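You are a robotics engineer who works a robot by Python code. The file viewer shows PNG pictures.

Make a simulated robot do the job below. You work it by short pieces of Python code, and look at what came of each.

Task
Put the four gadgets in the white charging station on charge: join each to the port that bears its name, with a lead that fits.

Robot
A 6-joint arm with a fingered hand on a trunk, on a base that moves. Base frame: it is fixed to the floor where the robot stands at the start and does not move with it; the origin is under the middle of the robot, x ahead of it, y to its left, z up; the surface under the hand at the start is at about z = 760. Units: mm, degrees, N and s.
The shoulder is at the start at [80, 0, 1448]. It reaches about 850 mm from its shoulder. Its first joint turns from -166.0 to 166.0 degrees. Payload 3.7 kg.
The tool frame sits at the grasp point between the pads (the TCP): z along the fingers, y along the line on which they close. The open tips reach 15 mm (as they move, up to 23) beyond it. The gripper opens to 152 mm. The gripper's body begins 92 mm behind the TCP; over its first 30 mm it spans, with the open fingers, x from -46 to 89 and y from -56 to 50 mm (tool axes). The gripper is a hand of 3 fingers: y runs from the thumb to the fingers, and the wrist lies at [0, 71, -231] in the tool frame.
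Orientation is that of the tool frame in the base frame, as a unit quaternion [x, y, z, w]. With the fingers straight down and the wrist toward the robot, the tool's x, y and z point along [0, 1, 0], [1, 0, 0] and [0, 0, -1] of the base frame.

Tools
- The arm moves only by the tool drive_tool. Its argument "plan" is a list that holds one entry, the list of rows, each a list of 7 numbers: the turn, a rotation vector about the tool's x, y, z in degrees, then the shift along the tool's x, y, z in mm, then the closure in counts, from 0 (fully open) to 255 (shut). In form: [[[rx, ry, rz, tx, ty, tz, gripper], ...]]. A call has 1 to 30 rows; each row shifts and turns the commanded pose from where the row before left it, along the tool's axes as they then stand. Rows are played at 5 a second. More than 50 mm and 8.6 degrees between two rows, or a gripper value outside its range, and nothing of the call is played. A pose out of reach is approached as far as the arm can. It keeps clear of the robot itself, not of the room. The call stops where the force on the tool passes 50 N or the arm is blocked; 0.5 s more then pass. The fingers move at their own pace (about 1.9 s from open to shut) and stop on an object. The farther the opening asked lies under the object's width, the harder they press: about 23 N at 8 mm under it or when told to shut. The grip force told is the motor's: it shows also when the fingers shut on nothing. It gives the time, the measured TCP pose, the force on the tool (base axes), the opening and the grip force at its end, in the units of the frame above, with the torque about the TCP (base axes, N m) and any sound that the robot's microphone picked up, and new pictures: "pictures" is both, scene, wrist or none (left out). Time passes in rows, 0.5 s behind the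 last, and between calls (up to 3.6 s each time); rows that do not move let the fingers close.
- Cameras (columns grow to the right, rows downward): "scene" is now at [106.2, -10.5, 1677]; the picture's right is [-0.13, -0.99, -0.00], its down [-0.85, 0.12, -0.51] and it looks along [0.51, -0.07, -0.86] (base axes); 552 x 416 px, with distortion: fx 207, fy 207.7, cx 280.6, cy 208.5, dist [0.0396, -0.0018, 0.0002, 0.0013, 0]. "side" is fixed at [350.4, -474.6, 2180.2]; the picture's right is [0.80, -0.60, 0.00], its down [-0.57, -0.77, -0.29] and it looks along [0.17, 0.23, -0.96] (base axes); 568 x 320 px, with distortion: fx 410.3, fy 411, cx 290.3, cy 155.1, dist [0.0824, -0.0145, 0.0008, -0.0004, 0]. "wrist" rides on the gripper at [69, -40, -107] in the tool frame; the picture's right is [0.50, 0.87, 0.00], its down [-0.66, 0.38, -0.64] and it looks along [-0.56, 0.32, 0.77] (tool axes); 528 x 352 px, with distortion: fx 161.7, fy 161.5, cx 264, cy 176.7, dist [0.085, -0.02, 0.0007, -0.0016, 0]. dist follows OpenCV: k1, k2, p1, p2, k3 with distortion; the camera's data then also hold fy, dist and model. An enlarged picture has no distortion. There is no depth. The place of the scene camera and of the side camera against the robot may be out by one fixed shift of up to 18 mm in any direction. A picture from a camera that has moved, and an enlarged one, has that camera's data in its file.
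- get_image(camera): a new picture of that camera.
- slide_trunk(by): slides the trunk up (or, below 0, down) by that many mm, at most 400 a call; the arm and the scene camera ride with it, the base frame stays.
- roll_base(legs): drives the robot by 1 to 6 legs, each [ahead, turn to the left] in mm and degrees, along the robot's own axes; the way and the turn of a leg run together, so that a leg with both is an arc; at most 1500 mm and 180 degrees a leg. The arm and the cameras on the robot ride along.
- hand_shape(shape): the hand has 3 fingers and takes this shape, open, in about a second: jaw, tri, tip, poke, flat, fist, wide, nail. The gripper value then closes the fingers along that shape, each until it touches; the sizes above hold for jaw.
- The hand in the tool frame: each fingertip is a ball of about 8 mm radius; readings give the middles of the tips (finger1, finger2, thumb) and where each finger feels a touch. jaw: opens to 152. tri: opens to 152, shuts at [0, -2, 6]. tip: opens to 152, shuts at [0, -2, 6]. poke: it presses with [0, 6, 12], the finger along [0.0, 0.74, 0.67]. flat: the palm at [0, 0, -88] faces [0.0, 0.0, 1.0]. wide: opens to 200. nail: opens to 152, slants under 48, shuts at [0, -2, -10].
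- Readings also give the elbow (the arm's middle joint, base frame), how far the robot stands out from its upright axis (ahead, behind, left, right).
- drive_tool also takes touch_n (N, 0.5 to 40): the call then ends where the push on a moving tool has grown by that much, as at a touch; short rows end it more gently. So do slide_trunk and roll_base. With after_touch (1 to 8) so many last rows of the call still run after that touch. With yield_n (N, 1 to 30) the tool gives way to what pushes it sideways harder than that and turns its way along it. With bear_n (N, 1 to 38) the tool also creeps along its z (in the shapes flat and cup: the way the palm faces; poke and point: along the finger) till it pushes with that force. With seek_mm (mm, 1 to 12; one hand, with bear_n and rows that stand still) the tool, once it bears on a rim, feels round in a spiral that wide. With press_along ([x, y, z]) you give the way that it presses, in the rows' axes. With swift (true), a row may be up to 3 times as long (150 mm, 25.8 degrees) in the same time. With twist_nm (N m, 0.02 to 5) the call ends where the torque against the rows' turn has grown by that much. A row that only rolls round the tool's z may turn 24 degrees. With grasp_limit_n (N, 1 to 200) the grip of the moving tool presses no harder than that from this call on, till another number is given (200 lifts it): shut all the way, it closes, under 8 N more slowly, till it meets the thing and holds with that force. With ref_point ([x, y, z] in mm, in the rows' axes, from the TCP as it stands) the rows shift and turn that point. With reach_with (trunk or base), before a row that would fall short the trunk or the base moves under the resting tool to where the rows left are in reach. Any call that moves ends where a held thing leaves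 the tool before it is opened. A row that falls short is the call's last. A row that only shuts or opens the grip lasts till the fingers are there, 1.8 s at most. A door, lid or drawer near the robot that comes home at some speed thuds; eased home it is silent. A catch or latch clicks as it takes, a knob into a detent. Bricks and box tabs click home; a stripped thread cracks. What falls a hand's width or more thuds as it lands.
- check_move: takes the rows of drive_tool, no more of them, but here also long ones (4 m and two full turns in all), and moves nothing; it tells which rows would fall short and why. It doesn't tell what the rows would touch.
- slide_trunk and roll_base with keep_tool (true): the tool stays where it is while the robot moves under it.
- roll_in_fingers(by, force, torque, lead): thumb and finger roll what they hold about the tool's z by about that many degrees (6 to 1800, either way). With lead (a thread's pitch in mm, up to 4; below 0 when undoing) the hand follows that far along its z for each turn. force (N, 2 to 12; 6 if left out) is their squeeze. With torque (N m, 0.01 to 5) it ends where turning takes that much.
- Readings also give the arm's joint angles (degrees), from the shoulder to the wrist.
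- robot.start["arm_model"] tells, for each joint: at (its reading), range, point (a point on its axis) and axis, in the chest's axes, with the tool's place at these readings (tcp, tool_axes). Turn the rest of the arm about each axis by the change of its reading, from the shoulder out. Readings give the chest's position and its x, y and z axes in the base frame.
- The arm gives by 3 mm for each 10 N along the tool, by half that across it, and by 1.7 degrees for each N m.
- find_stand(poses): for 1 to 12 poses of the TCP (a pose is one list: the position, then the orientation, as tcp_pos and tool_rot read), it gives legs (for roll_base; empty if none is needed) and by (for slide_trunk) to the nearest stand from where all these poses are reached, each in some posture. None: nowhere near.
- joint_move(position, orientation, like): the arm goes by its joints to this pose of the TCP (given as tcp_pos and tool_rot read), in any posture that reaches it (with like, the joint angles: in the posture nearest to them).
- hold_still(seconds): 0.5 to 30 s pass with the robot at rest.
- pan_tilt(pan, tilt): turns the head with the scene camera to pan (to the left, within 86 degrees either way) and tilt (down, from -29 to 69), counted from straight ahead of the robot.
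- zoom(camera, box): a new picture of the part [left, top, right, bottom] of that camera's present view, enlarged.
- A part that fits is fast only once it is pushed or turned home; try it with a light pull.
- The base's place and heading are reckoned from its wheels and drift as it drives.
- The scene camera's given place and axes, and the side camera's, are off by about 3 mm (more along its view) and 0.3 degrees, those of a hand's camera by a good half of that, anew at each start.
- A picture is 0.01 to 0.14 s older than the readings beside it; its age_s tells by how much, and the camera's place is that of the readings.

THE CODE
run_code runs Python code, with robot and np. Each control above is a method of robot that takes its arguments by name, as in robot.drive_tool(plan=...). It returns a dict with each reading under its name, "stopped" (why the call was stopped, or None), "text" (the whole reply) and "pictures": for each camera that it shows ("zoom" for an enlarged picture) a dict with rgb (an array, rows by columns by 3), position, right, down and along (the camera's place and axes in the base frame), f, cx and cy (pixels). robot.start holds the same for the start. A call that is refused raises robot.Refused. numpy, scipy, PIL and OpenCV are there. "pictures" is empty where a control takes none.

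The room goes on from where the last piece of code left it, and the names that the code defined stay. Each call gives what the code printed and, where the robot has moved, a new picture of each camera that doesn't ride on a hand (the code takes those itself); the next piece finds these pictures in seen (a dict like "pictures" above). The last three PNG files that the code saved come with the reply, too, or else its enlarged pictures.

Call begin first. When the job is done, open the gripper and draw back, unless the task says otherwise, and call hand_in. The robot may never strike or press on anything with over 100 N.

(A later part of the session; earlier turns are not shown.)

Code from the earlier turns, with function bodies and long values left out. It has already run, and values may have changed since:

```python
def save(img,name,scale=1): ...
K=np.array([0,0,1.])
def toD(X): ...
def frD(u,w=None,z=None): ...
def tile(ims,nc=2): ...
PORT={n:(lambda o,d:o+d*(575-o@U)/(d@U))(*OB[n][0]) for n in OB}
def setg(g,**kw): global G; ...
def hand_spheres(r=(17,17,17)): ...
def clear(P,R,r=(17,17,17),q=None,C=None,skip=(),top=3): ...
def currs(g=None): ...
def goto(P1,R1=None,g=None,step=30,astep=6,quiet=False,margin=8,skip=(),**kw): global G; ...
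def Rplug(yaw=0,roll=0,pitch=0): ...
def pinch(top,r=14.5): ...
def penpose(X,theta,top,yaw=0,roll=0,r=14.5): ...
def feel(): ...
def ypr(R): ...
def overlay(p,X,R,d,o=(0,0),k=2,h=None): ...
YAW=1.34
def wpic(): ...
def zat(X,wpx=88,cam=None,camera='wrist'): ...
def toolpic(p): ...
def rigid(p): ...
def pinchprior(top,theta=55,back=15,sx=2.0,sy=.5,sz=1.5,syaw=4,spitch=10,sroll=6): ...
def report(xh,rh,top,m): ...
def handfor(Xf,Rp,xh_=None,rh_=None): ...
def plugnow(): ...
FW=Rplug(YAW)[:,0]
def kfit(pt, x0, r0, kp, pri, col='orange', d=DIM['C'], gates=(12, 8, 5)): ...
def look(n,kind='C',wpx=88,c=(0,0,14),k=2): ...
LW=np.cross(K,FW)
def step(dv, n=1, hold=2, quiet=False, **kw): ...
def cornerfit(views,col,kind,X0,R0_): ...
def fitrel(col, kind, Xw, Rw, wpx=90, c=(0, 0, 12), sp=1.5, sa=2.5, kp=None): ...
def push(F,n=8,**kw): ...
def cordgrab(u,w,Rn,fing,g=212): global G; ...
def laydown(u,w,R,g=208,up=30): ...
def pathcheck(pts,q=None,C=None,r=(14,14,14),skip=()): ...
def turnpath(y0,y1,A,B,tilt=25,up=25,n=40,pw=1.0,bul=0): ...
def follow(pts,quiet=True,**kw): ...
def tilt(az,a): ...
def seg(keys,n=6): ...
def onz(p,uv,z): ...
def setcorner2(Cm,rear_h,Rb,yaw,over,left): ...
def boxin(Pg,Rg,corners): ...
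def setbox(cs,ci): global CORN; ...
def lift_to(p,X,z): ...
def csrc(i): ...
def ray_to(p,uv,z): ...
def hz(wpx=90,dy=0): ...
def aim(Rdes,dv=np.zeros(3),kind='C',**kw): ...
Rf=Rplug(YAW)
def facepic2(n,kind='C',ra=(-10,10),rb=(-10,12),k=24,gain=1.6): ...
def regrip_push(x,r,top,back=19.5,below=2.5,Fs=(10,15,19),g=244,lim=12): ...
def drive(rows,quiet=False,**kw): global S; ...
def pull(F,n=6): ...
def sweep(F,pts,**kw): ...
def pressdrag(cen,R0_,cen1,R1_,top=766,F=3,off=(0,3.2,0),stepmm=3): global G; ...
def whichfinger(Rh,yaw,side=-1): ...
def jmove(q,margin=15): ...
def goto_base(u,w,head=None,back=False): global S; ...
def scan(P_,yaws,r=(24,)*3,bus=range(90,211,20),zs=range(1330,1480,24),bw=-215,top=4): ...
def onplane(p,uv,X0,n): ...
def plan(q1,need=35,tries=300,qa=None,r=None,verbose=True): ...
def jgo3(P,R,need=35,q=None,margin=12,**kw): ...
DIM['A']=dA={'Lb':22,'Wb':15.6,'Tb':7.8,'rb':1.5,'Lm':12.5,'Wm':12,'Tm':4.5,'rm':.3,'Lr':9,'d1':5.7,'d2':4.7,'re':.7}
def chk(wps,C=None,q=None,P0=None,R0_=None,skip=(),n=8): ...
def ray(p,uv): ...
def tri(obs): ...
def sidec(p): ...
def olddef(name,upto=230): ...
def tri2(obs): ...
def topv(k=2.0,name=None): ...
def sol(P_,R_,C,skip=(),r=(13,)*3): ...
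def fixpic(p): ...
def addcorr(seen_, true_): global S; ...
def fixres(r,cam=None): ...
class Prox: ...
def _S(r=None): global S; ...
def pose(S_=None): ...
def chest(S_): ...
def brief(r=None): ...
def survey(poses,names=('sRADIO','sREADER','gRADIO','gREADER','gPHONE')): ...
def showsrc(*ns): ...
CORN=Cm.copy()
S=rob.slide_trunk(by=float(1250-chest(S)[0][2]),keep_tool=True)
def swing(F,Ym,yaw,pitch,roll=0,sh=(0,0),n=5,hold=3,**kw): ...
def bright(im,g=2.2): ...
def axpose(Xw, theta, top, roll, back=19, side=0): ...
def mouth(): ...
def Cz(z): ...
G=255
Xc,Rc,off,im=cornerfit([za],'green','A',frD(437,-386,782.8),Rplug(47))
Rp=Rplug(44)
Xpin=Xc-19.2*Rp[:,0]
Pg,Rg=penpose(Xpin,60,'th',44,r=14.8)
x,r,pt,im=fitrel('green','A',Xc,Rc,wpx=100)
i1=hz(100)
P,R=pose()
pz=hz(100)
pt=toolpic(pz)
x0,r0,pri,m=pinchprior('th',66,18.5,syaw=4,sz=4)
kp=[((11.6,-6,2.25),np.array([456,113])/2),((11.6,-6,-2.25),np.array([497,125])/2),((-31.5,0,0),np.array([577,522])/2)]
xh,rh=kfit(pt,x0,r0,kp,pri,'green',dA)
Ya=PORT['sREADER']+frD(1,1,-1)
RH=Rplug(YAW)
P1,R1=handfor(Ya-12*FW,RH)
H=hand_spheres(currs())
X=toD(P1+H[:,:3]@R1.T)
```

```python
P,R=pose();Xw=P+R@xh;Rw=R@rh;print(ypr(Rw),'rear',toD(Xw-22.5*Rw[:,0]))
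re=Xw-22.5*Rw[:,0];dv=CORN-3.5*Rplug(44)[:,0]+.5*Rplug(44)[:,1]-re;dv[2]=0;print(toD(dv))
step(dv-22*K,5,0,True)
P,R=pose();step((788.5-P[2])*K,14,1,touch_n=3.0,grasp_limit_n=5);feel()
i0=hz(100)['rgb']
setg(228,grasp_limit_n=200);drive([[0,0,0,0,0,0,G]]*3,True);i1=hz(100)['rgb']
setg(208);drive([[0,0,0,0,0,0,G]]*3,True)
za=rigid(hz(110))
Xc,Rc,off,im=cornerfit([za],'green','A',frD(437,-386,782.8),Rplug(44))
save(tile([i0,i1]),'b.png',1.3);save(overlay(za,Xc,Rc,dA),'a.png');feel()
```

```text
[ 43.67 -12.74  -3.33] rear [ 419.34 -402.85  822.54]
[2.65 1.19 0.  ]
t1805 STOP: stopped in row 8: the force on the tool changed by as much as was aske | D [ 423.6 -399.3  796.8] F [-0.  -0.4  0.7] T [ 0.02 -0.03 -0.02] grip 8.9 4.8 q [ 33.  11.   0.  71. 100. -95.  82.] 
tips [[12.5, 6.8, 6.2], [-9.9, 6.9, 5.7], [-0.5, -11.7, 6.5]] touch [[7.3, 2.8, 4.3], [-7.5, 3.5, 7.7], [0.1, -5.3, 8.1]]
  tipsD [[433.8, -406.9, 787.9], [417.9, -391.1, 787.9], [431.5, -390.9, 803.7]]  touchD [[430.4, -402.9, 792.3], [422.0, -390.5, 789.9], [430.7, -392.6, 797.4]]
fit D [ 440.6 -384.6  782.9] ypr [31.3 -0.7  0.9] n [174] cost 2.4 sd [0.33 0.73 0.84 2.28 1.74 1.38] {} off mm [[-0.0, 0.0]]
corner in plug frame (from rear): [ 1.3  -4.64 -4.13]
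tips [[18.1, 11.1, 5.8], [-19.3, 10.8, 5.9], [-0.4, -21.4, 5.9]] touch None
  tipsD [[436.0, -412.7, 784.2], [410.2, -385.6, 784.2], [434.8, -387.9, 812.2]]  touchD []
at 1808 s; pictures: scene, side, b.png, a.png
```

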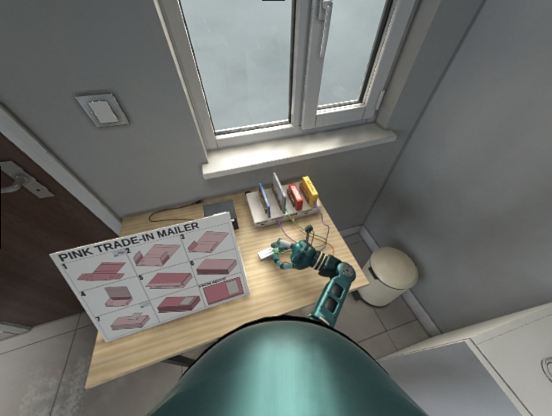

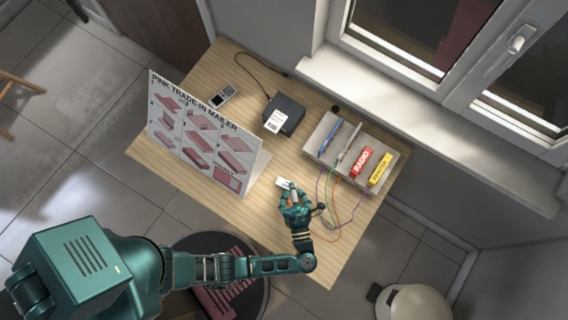

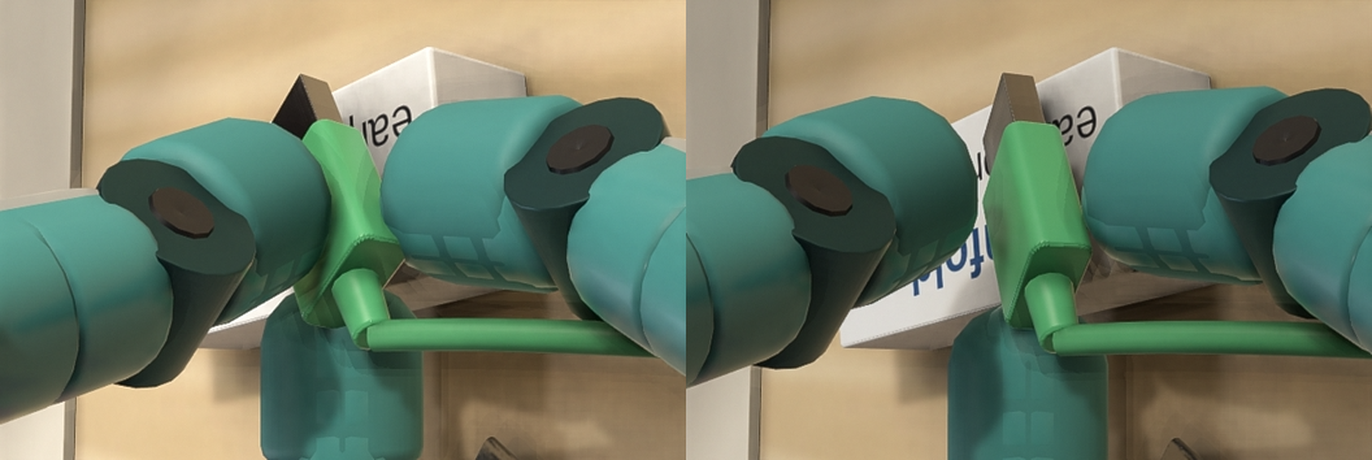

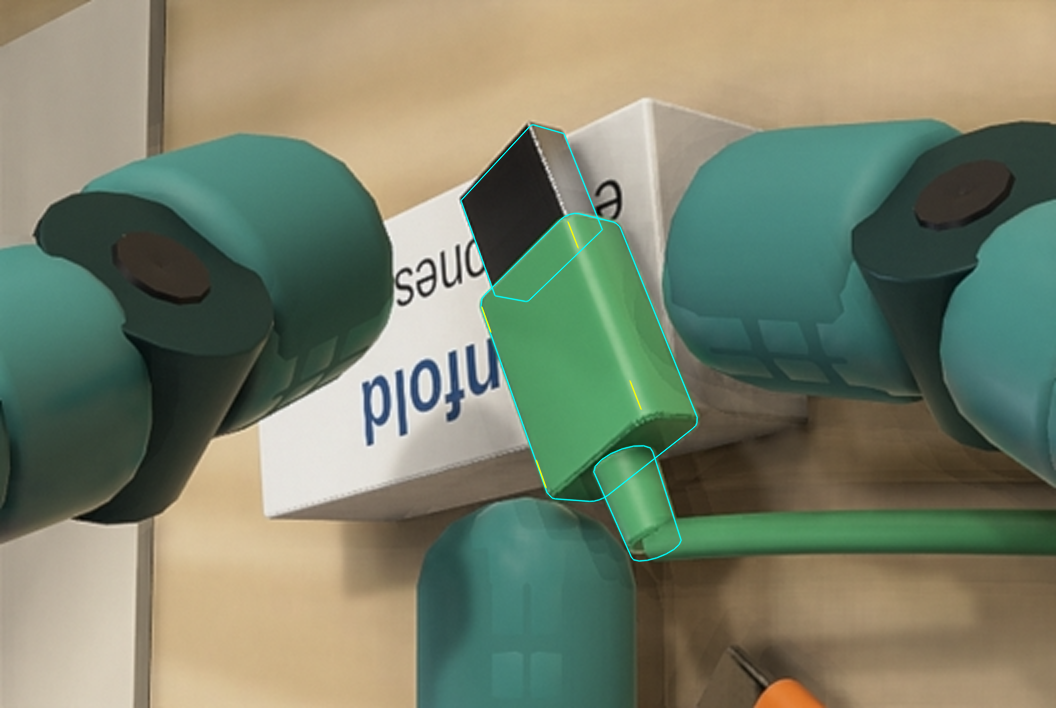

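```python
Rp=Rplug(31.3)
Xpin=Xc-19.8*Rp[:,0];Xpin[2]=781.7
Pg,Rg=penpose(Xpin,50,'th',31.3,r=15.2)
goto(Pg+8*K,Rg,step=3,astep=3,margin=-5,skip=('ear',),touch_n=2.5,quiet=True)
goto(Pg,Rg,step=2,margin=-5,skip=('ear',),touch_n=2.5)
x,r,pt,im=fitrel('green','A',Xc,Rc,wpx=100);print('pinch in plug frame',r.T@(pinch('th',15.2)-x),'ypr',ypr(pose()[1]@r));save(im,'a.png');feel()
```

```text
t1811  | D [ 423.9 -396.4  792.2] F [-0.1  0.6  0. ] T [ 0.01 -0.01 -0.01] grip 28.3 0.1 q [ 30.   0.   0.  92.  89. -77.  93.] 
pinch in plug frame [-19.83  -0.21  -0.96] ypr [31.38 -1.06  1.75]
tips [[18.1, 11.1, 5.8], [-19.3, 10.8, 5.9], [-0.4, -21.4, 5.9]] touch None
  tipsD [[430.9, -413.2, 779.9], [411.8, -381.1, 780.2], [439.4, -386.6, 804.8]]  touchD []
at 1811 s; pictures: scene, side, a.png
```

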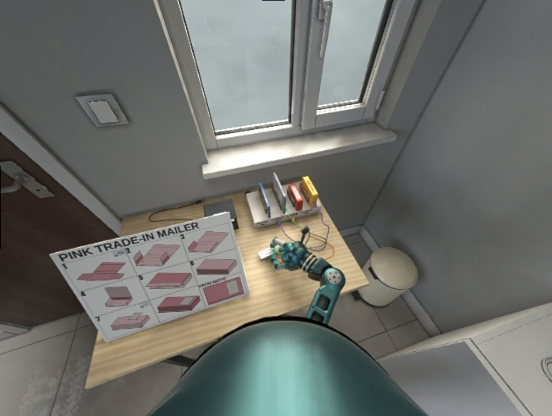

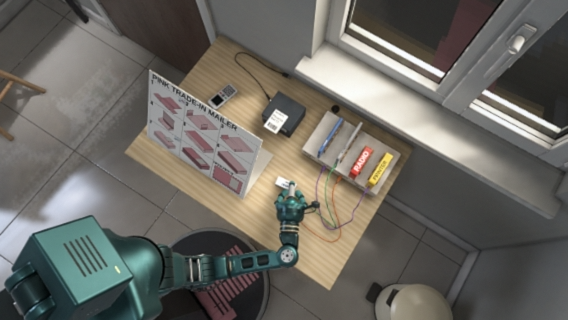

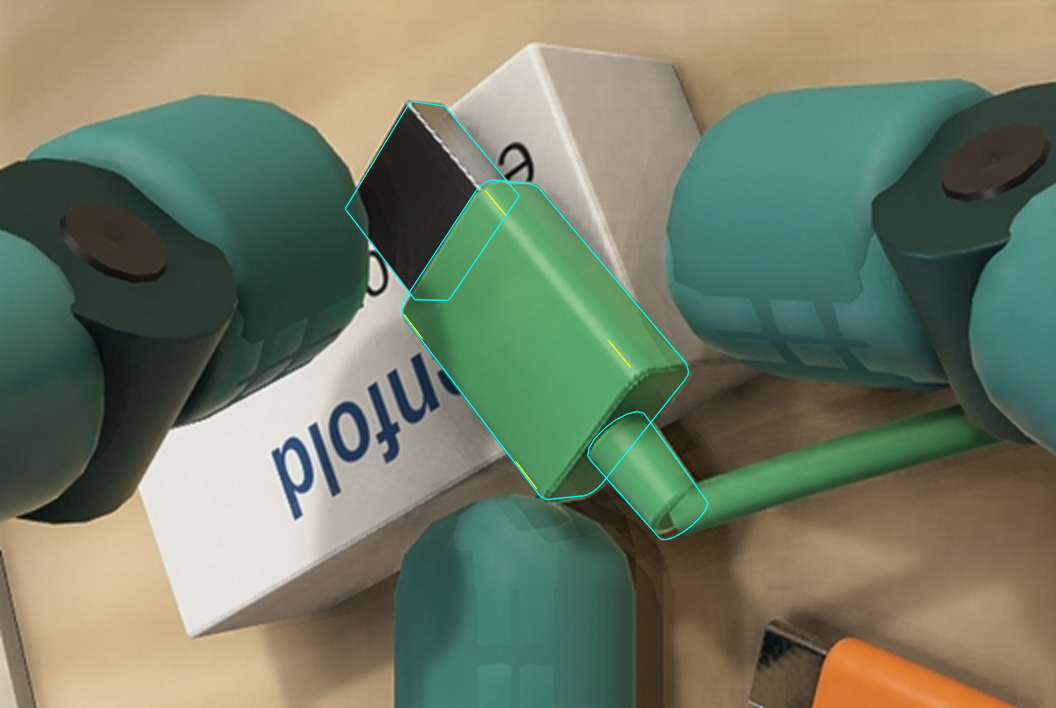

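```python
step(-.8*K+Rp@np.array([.5,0,0]),1,1,True)
setg(255,grasp_limit_n=8);drive([[0,0,0,0,0,0,G]]*5);feel()
i1=hz(100)
step(10*K+Rp@np.array([-2,0,0]),4,2);feel()
P,R=pose();goto(P+[0,0,25],R,step=6,margin=0,quiet=True);drive([[0,0,0,0,0,0,G]]*5,True,grasp_limit_n=10);feel()
pz=hz(100);pt=toolpic(pz)
save(i1['rgb'],'a.png',2);save(pz['rgb'],'b.png',2)
```

```text
t1814  | D [ 424.4 -395.6  791.1] F [0.2 0.5 2. ] T [ 0.01 -0.   -0.02] grip 10.7 8.5 q [ 30.   0.   0.  92.  89. -77.  92.] mean F [-0.1  0.3  1. ]
tips [[13.3, 8.0, 6.3], [-13.2, 7.5, 5.6], [0.0, -7.0, 3.7]] touch [[7.8, 6.8, 6.1], [-8.2, 7.1, 6.7], [0.3, -2.8, 7.7]]
  tipsD [[431.0, -407.1, 780.9], [417.1, -384.6, 781.8], [430.7, -391.8, 794.1]]  touchD [[428.7, -402.1, 781.9], [420.6, -388.3, 781.4], [431.1, -391.9, 788.3]]
t1816  | D [ 423.1 -396.5  800.7] F [ 0.6 -0.7 -0.6] T [-0.03  0.01  0.05] grip 10.6 8.0 q [ 30.   0.   0.  94.  89. -78.  95.] mean F [ 0.2 -0.4  0.1]
tips [[13.3, 8.0, 6.3], [-13.2, 7.5, 5.6], [0.0, -7.0, 3.7]] touch [[8.2, 7.3, 6.2], [-6.7, 7.4, 4.6], [-0.6, -0.4, 8.1]]
  tipsD [[429.6, -408.0, 790.5], [415.7, -385.5, 791.4], [429.4, -392.7, 803.6]]  touchD [[427.3, -403.5, 791.1], [418.5, -391.4, 792.1], [428.3, -392.6, 795.8]]
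tips [[13.3, 8.0, 6.3], [-13.2, 7.5, 5.6], [-0.1, -6.5, 4.2]] touch [[9.0, 6.7, 5.8], [-7.4, 7.5, 5.9], [0.6, -0.9, 7.1]]
  tipsD [[431.0, -408.3, 813.8], [417.1, -385.7, 814.7], [430.7, -392.9, 826.3]]  touchD [[429.1, -404.4, 815.1], [420.3, -390.6, 814.5], [429.8, -394.2, 820.1]]
at 1818 s; pictures: scene, side, a.png, b.png
```

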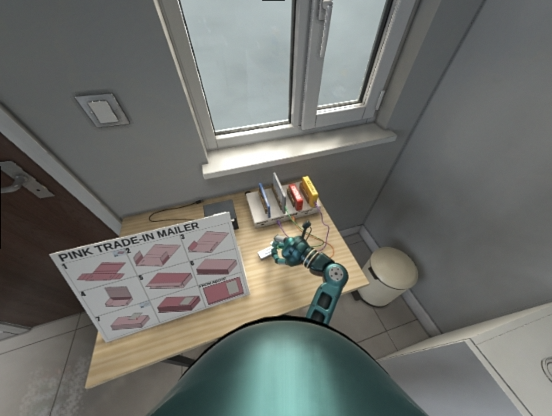

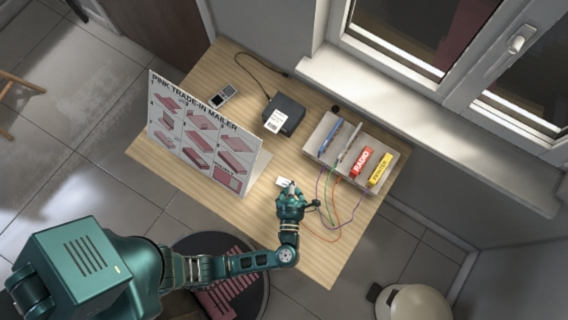

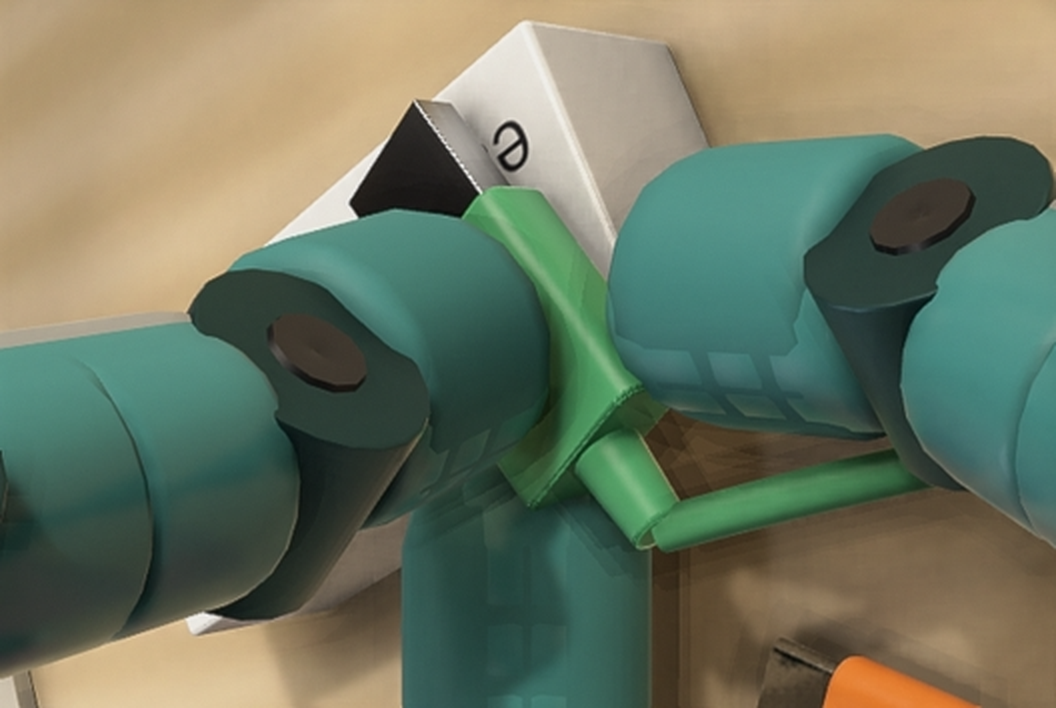

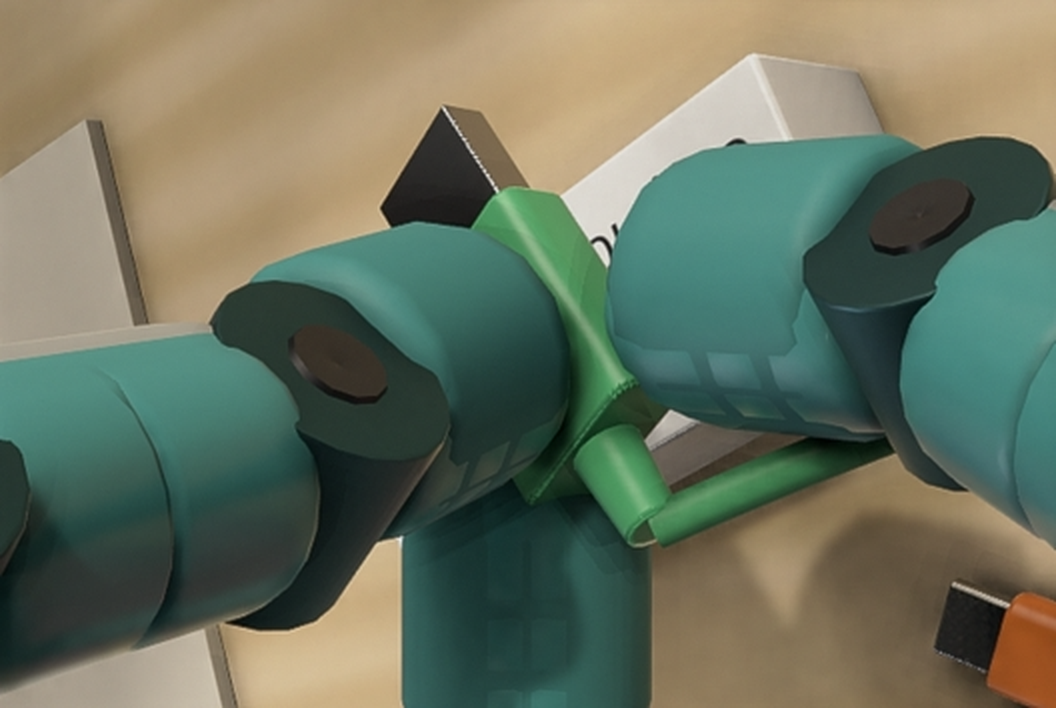

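```python
x0,r0,pri,m=pinchprior('th',58,19,syaw=4,sz=3)
kp=[((11.6,-6,2.25),np.array([443,105])/2),((11.6,-6,-2.25),np.array([481,112])/2),((11.6,6,2.25),np.array([381,209])/2),((-31.5,0,0),np.array([649,521])/2)]
xh,rh=kfit(pt,x0,r0,kp,pri,'green',dA)
report(xh,rh,'th',m);print(xh);save(overlay(pt,xh,rh,dA),'a.png')
for z in (1200,1230,1250):
  for back in (40,12,6,0):
    P1,R1=handfor(Ya-back*FW,RH);print(z,back,sol(P1,R1,Cz(z)),clear(P1,R1,currs())[:3])
P1,R1=handfor(Ya-12*FW,RH);H=hand_spheres(currs());X=toD(P1+H[:,:3]@R1.T)
for i in (0,4,9,14,15,16,20,25,30,31,32,36,41,46,47,48,49,50,51,52,53,54): print(i,int(H[i,4]),X[i].round(),H[i,3])
topv(2,'c.png')
```

```text
in hand: theta 60.6 yaw -0.6 roll -1.1 pinch in plug frame [-21.35  -0.1   -2.85] top tip [-15.89  -0.15  10.43]
[ 0.13 -5.21 23.16]
1200 40 m59 q5 104 q6 -52 q7 81 c8desk [(7.7, 'desk', 'f1'), (39.3, 'station', 'th'), (40.2, 'p2', 'th')]
1200 12 m57 q5 106 q6 -50 q7 77 c8desk [(7.7, 'desk', 'f1'), (11.3, 'station', 'th'), (20.5, 'p2', 'th')]
1200 6 m56 q5 107 q6 -49 q7 77 c2stat [(5.3, 'station', 'th'), (7.7, 'desk', 'f1'), (17.7, 'p2', 'th')]
1200 0 m56 q5 107 q6 -49 q7 76 c-3stat [(-0.7, 'station', 'th'), (7.7, 'desk', 'f1'), (15.8, 'p2', 'th')]
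1230 40 m54 q5 109 q6 -54 q7 72 c8desk [(7.7, 'desk', 'f1'), (39.3, 'station', 'th'), (40.2, 'p2', 'th')]
1230 12 m51 q5 112 q6 -52 q7 68 c8desk [(7.7, 'desk', 'f1'), (11.3, 'station', 'th'), (20.5, 'p2', 'th')]
1230 6 m50 q5 113 q6 -52 q7 67 c2stat [(5.3, 'station', 'th'), (7.7, 'desk', 'f1'), (17.7, 'p2', 'th')]
1230 0 m50 q5 113 q6 -52 q7 66 c-3stat [(-0.7, 'station', 'th'), (7.7, 'desk', 'f1'), (15.8, 'p2', 'th')]
1250 40 m50 q5 113 q6 -56 q7 66 c8desk [(7.7, 'desk', 'f1'), (39.3, 'station', 'th'), (40.2, 'p2', 'th')]
1250 12 m47 q5 116 q6 -55 q7 62 c8desk [(7.7, 'desk', 'f1'), (11.3, 'station', 'th'), (20.5, 'p2', 'th')]
1250 6 m46 q5 117 q6 -54 q7 61 c2stat [(5.3, 'station', 'th'), (7.7, 'desk', 'f1'), (17.7, 'p2', 'th')]
1250 0 m46 q5 117 q6 -54 q7 59 c-3stat [(-0.7, 'station', 'th'), (7.7, 'desk', 'f1'), (15.8, 'p2', 'th')]
0 0 [ 448. -612.  813.] 12.0
4 0 [ 491. -618.  782.] 11.5
9 0 [ 520. -597.  779.] 10.0
14 0 [ 538. -587.  776.] 8.0
15 3 [ 437. -609.  821.] 18.0
16 1 [ 445. -543.  814.] 12.0
20 1 [ 489. -532.  784.] 11.5
25 1 [ 519. -551.  781.] 10.0
30 1 [ 538. -560.  776.] 8.0
31 3 [ 434. -547.  823.] 18.0
32 2 [ 476. -577.  866.] 12.0
36 2 [ 524. -575.  842.] 11.5
41 2 [ 535. -574.  809.] 10.0
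46 2 [ 546. -573.  790.] 8.0
47 3 [ 462. -578.  869.] 18.0
48 3 [ 432. -578.  844.] 38.0
49 3 [ 396. -580.  851.] 38.0
50 4 [ 348. -581.  846.] 40.0
51 4 [ 301. -583.  837.] 52.0
52 5 [ 460. -652.  878.] 19.0
53 5 [ 445. -634.  874.] 14.0
54 5 [ 434. -614.  866.] 14.0
at 1818 s; pictures: a.png, c.png
```

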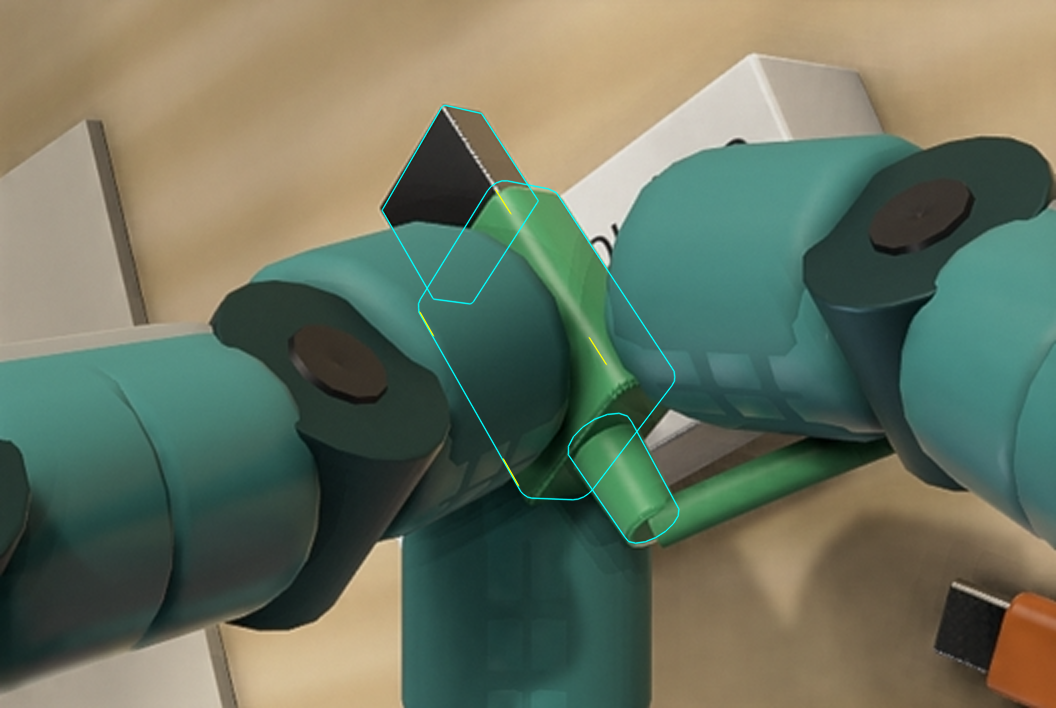

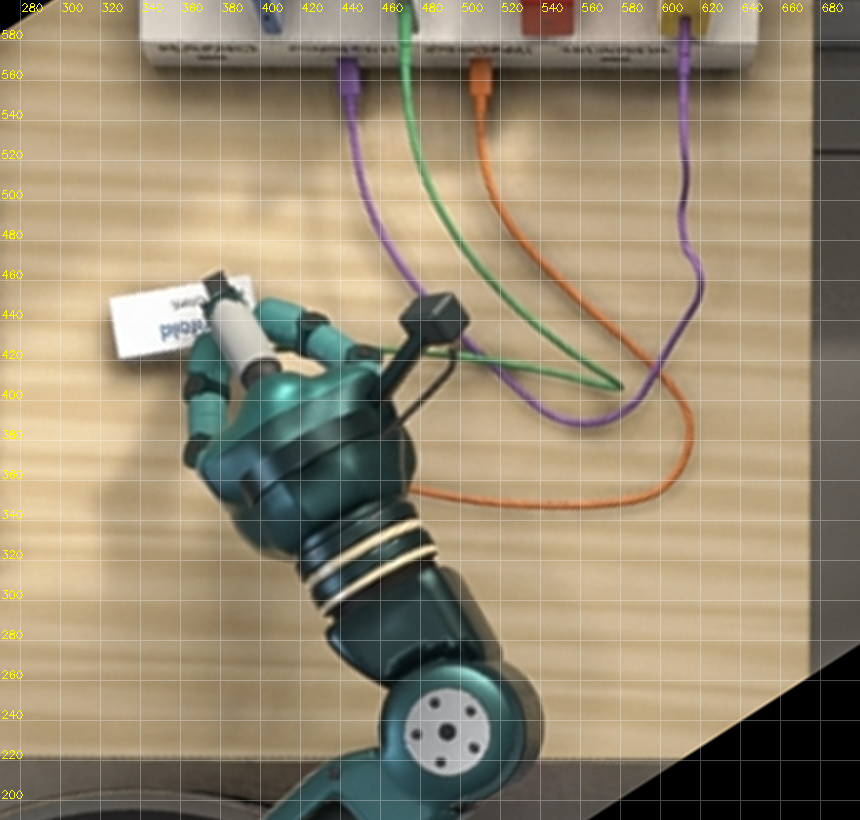

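```python
wps=[handfor(frD(470,-410,860),Rplug(22,0,-4)),handfor(frD(520,-480,895),Rplug(8,0,-4)),handfor(frD(540,-550,885),RH),handfor(frD(545,-555,845),RH)]
chk(wps)
for w_ in wps: goto(*w_,step=10,astep=4,quiet=True,margin=4,touch_n=3)
brief();feel();topv(2,'c.png');save(wpic()['rgb'],'b.png',2)
```

```text
[ 450. -419.  868.] [ 29   0   0 103  92 -68 103] m 38 jump 1 (33.0, 'ear', 'f2')
[ 498. -483.  903.] [ 26   6   0 103  83 -52 111] m 43 jump 2 (49.8, 'g1', 'f1')
[ 517. -551.  892.] [ 30  12   0  90  94 -47  97] m 45 jump 2 (42.9, 'radio', 'th')
[ 522. -556.  852.] [ 30  13   0  79 102 -49  85] m 59 jump 2 (29.7, 'radio', 'th')
t1830  | D [ 520.3 -554.1  851.6] F [-0.4 -0.3 -0.3] T [-0.04 -0.05 -0.05] grip 9.0 9.8 q [ 30.  13.   0.  79. 102. -49.  85.] 
tips [[13.3, 8.0, 6.3], [-12.0, 7.0, 4.9], [0.5, -5.4, 4.2]] touch [[9.2, 7.3, 6.0], [-7.4, 7.3, 5.4], [-0.4, 0.0, 7.0]]
  tipsD [[522.4, -567.1, 841.3], [520.7, -541.9, 843.4], [526.6, -554.5, 854.2]]  touchD [[522.3, -563.1, 842.1], [521.1, -546.5, 842.8], [526.4, -553.4, 848.2]]
at 1830 s; pictures: scene, side, c.png, b.png
```

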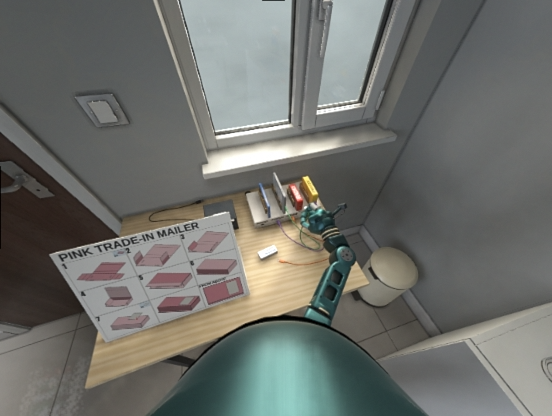

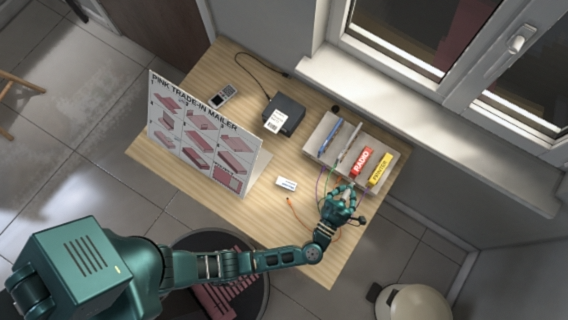

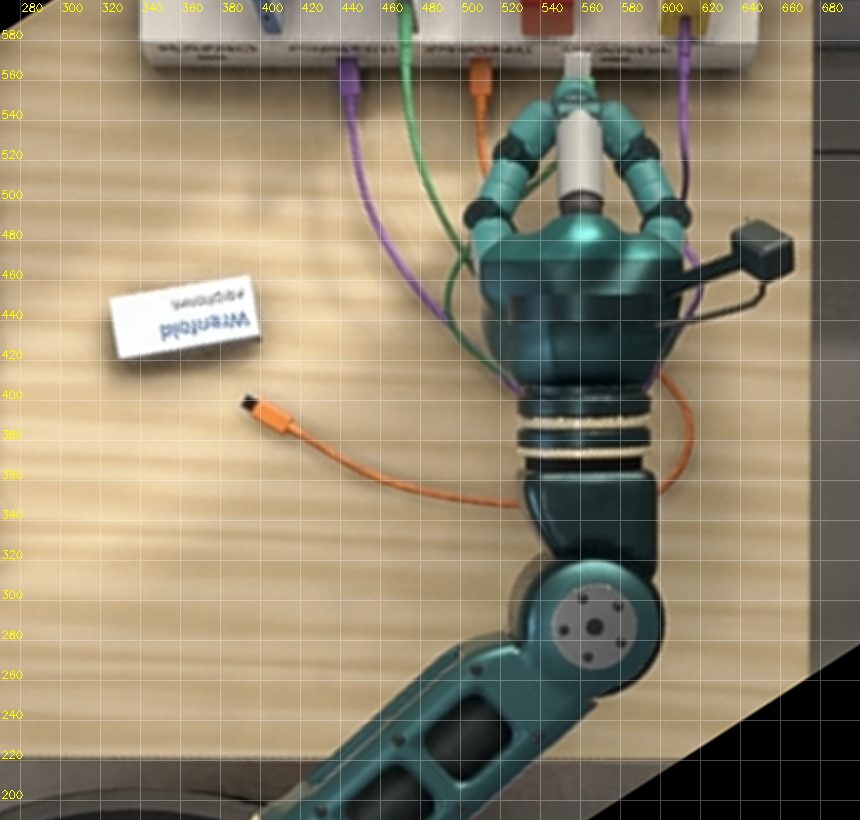

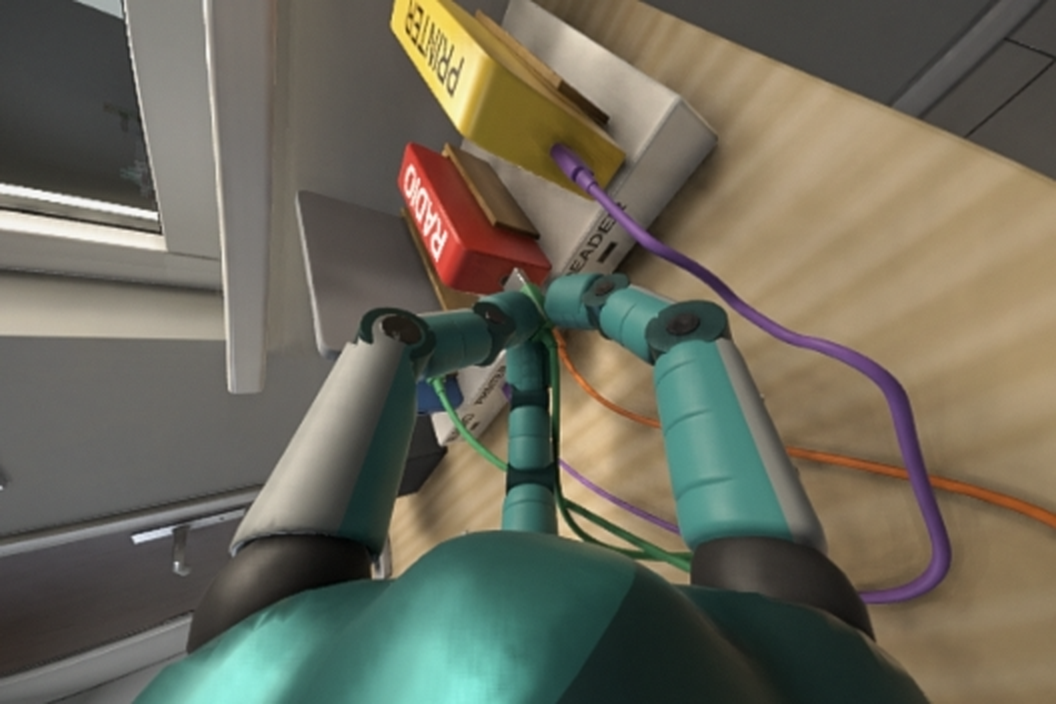

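```python
goto(*handfor(frD(547,-555,812),RH),step=5,quiet=True,margin=4,touch_n=2.5)
i0=wpic()['rgb']
if not S['stopped']: goto(*handfor(frD(547,-556,786),RH),step=4,margin=4,touch_n=2.5)
feel();topv(2,'c.png');save(tile([i0,wpic()['rgb']]),'b.png',1.5)
```

```text
t1834  | D [ 522.6 -558.5  791.9] F [-0.   0.2  0.4] T [-0.02 -0.02 -0.01] grip 9.0 10.1 q [ 30.  17.   0.  61. 114. -54.  66.] 
tips [[13.3, 8.0, 6.3], [-12.0, 7.0, 4.9], [0.5, -5.4, 4.2]] touch [[8.9, 7.4, 6.4], [-7.2, 6.9, 5.9], [0.7, 0.1, 6.8]]
  tipsD [[524.7, -571.6, 781.6], [523.0, -546.3, 783.6], [528.9, -558.8, 794.6]]  touchD [[524.9, -567.2, 782.1], [524.1, -551.1, 783.1], [528.5, -558.9, 788.5]]
at 1834 s; pictures: scene, side, c.png, b.png
```

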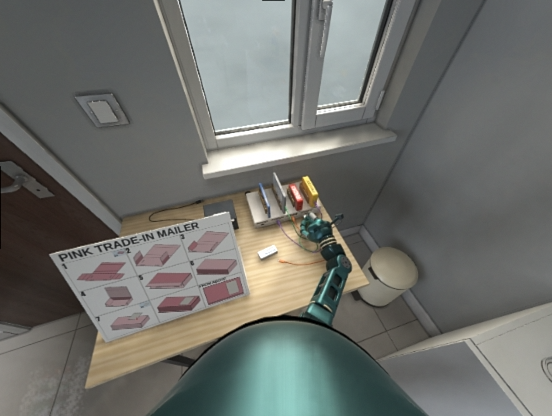

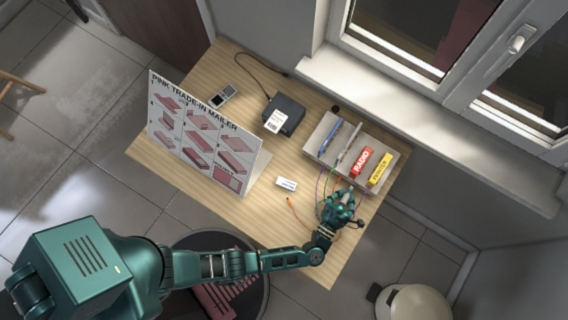

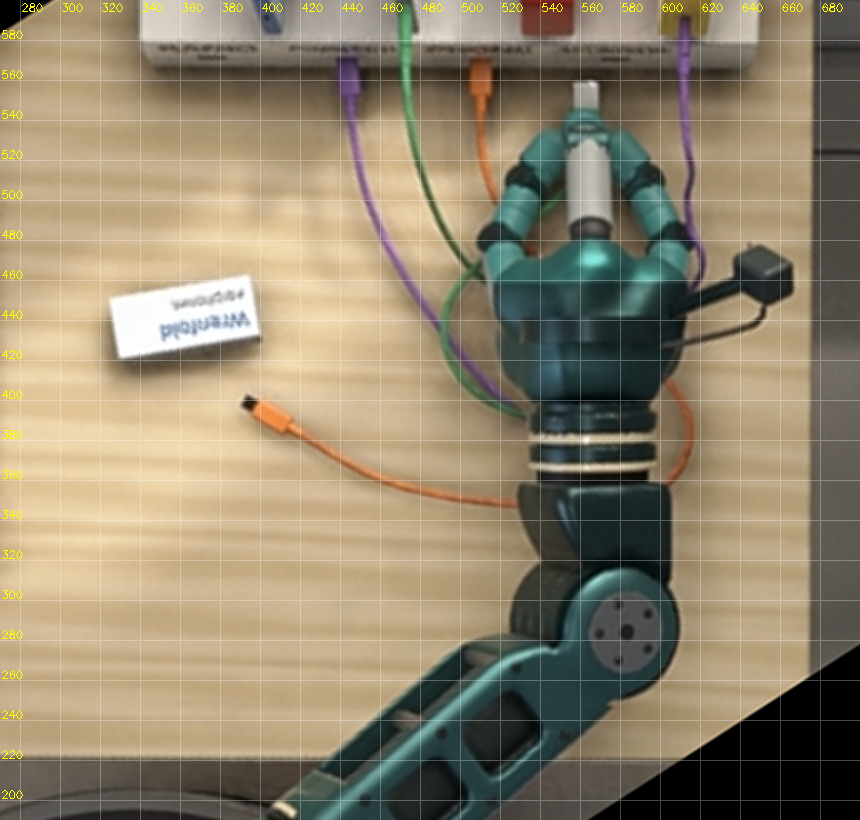

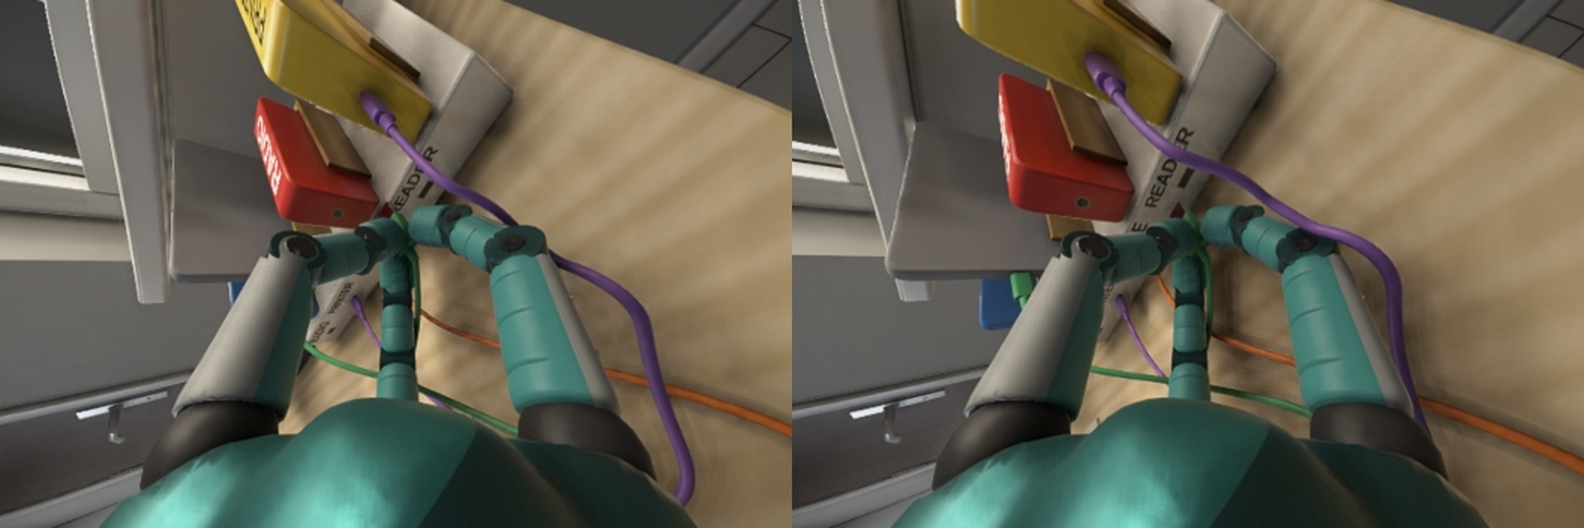

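```python
goto(*handfor(Ya-21*FW+1*K,RH),step=3,margin=3,touch_n=2.5)
pz=hz(100);pt=toolpic(pz);save(overlay(pt,xh,rh,dA),'a.png')
p,Y,im=look('sREADER','A')
pz_,im2=facepic2('sREADER','A',ra=(-14,18),rb=(-12,12),k=20,gain=1.2);save(im2,'b.png');save(wpic()['rgb'],'c.png',2)
```

```text
t1835  | D [ 526.7 -573.2  787.2] F [ 0.1 -0.7  1.3] T [ 0.02 -0.02 -0.01] grip 9.0 9.6 q [ 31.  20.   0.  55. 115. -56.  64.] 
port score 0.38 [ 570.3 -564.6  770.9] port - nose tip (f,l,n) [ 9.5  7.1 -9.4] plug ypr [ 1.7 -0.2 -0.1]
nose tip to face (model) 9.2
at 1835 s; pictures: scene, side, a.png, b.png, c.png
```

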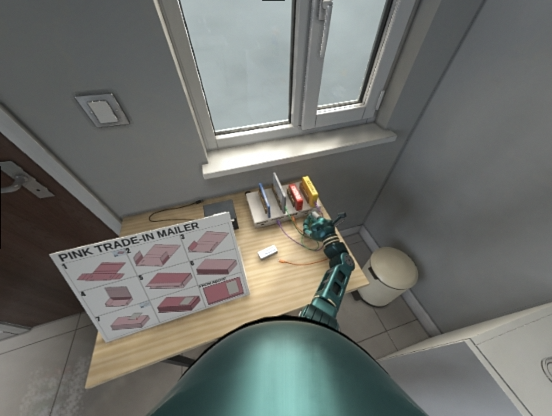

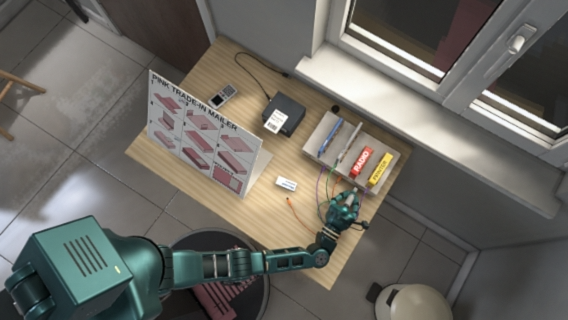

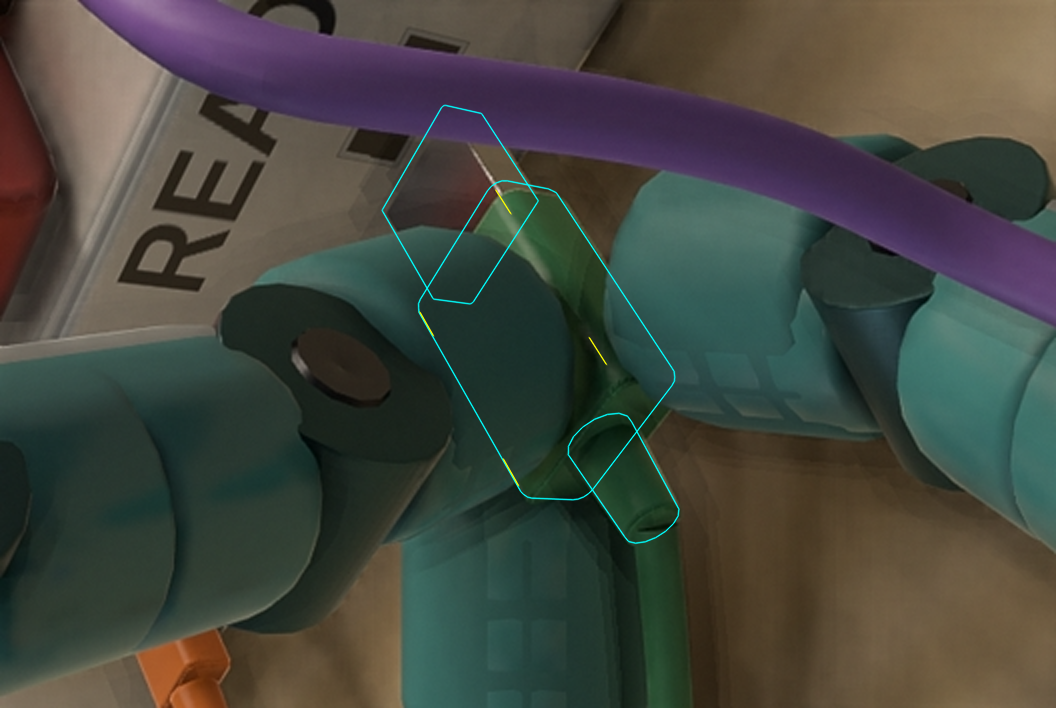

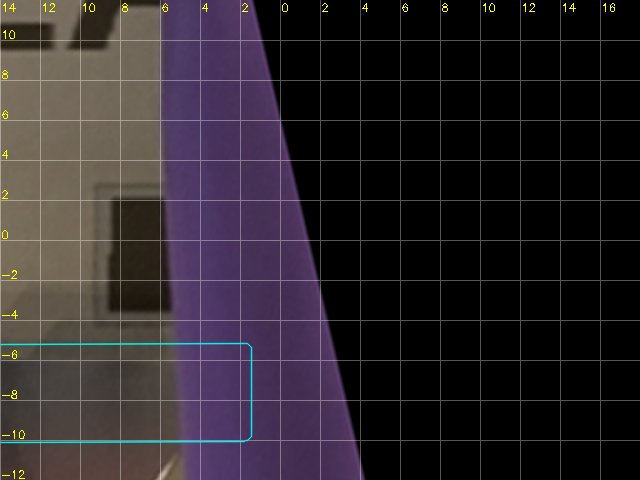

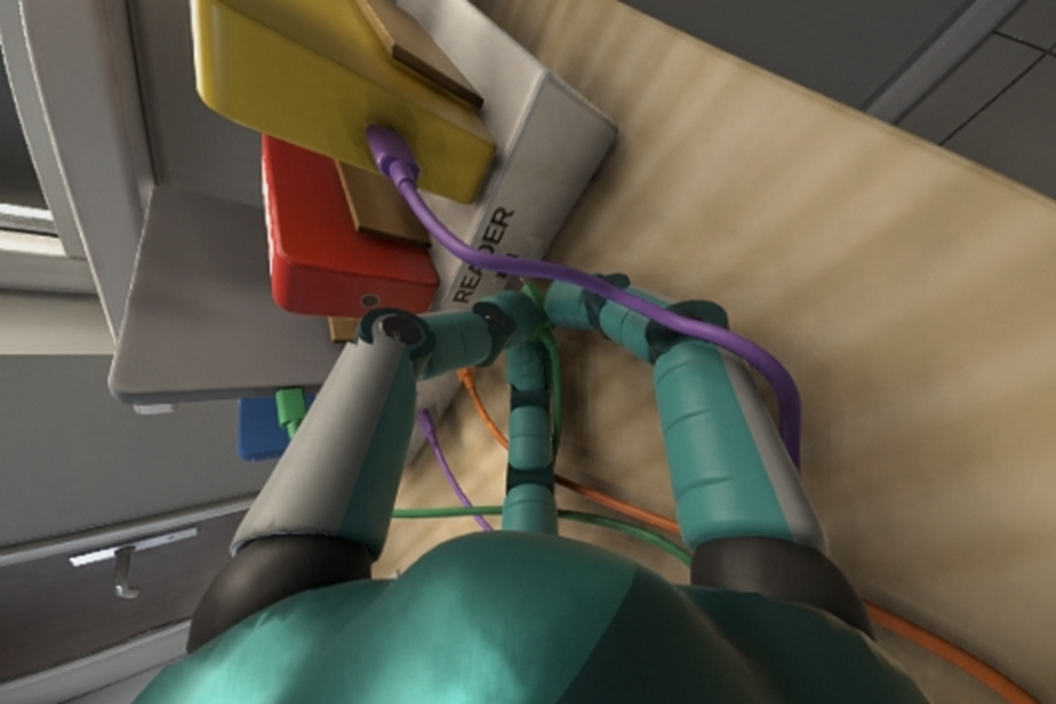

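```python
pr=rigid(pz)
def onfacep(p,uv,X0): 
    X=onz(p,(np.array(uv,float)+.5)/2-.5,p['position'][2]-100);d=X-p['position'];return p['position']+d*((X0-p['position'])@FW)/(d@FW)
Xp,Rp_=plugnow();nt=Xp+dA['Lm']*Rp_[:,0]
cs=[(408,35),(461,43),(346,151),(394,161)]
for du in (0,1.5):
    Q=np.array([onfacep(pr,c,PORT['sREADER']+du*FW) for c in cs]);print(du,(Rf.T@(Q-nt).T).T.round(1).tolist(),'centre',(Rf.T@(Q.mean(0)-nt)).round(1))
sz=zat(PORT['sREADER']-8*FW,40,camera='side');save(sz['rgb'],'c.png',2)
```

```text
0 [[9.2, -6.6, 1.9], [9.2, -7.1, -3.8], [9.2, 6.5, 1.6], [9.2, 6.6, -4.0]] centre [ 9.2 -0.1 -1.1]
1.5 [[10.7, -5.7, 0.7], [10.7, -6.3, -5.1], [10.7, 7.5, 0.5], [10.7, 7.6, -5.2]] centre [10.7  0.8 -2.3]
at 1835 s; pictures: c.png
```

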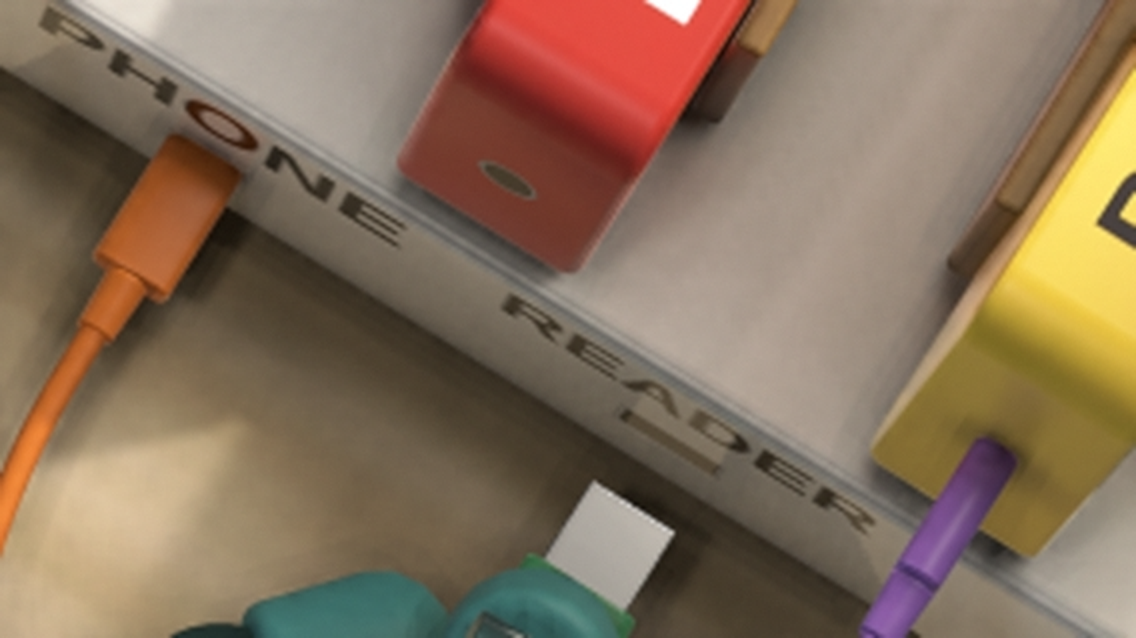

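```python
step(6*FW+.3*LW-1.7*K,3,2,True,touch_n=2.5)
i0=hz(100)['rgb'];s0=zat(PORT['sREADER']-8*FW,40,camera='side')['rgb']
step(12*FW,20,0,touch_n=2.5);feel()
i1=hz(100)['rgb'];s1=zat(PORT['sREADER']-8*FW,40,camera='side')['rgb']
save(bright(tile([i0,i1]),1.8),'a.png',1.5);save(tile([s0,s1]),'c.png',1.3)
Xp,Rp_=plugnow();print('nose tip to face',(PORT['sREADER']-(Xp+dA['Lm']*Rp_[:,0]))@FW)
```

```text
t1840 STOP: stopped in row 15: the force on the tool changed by as much as was ask | D [ 540.4 -571.3  785.1] F [-0.9  0.   1.2] T [ 0.02  0.   -0.01] grip 9.4 9.4 q [ 29.  22.   0.  50. 117. -55.  61.] 
tips [[13.3, 8.0, 6.3], [-12.0, 7.0, 4.9], [0.5, -5.4, 4.2]] touch [[8.7, 6.8, 5.8], [-6.9, 6.9, 6.1], [-0.5, -0.1, 7.5]]
  tipsD [[542.4, -584.4, 774.8], [540.7, -559.2, 776.8], [546.7, -571.6, 787.7]]  touchD [[542.4, -579.8, 776.2], [542.0, -564.2, 776.2], [546.9, -570.5, 781.5]]
nose tip to face -4.472905024436426
at 1840 s; pictures: scene, side, a.png, c.png
```

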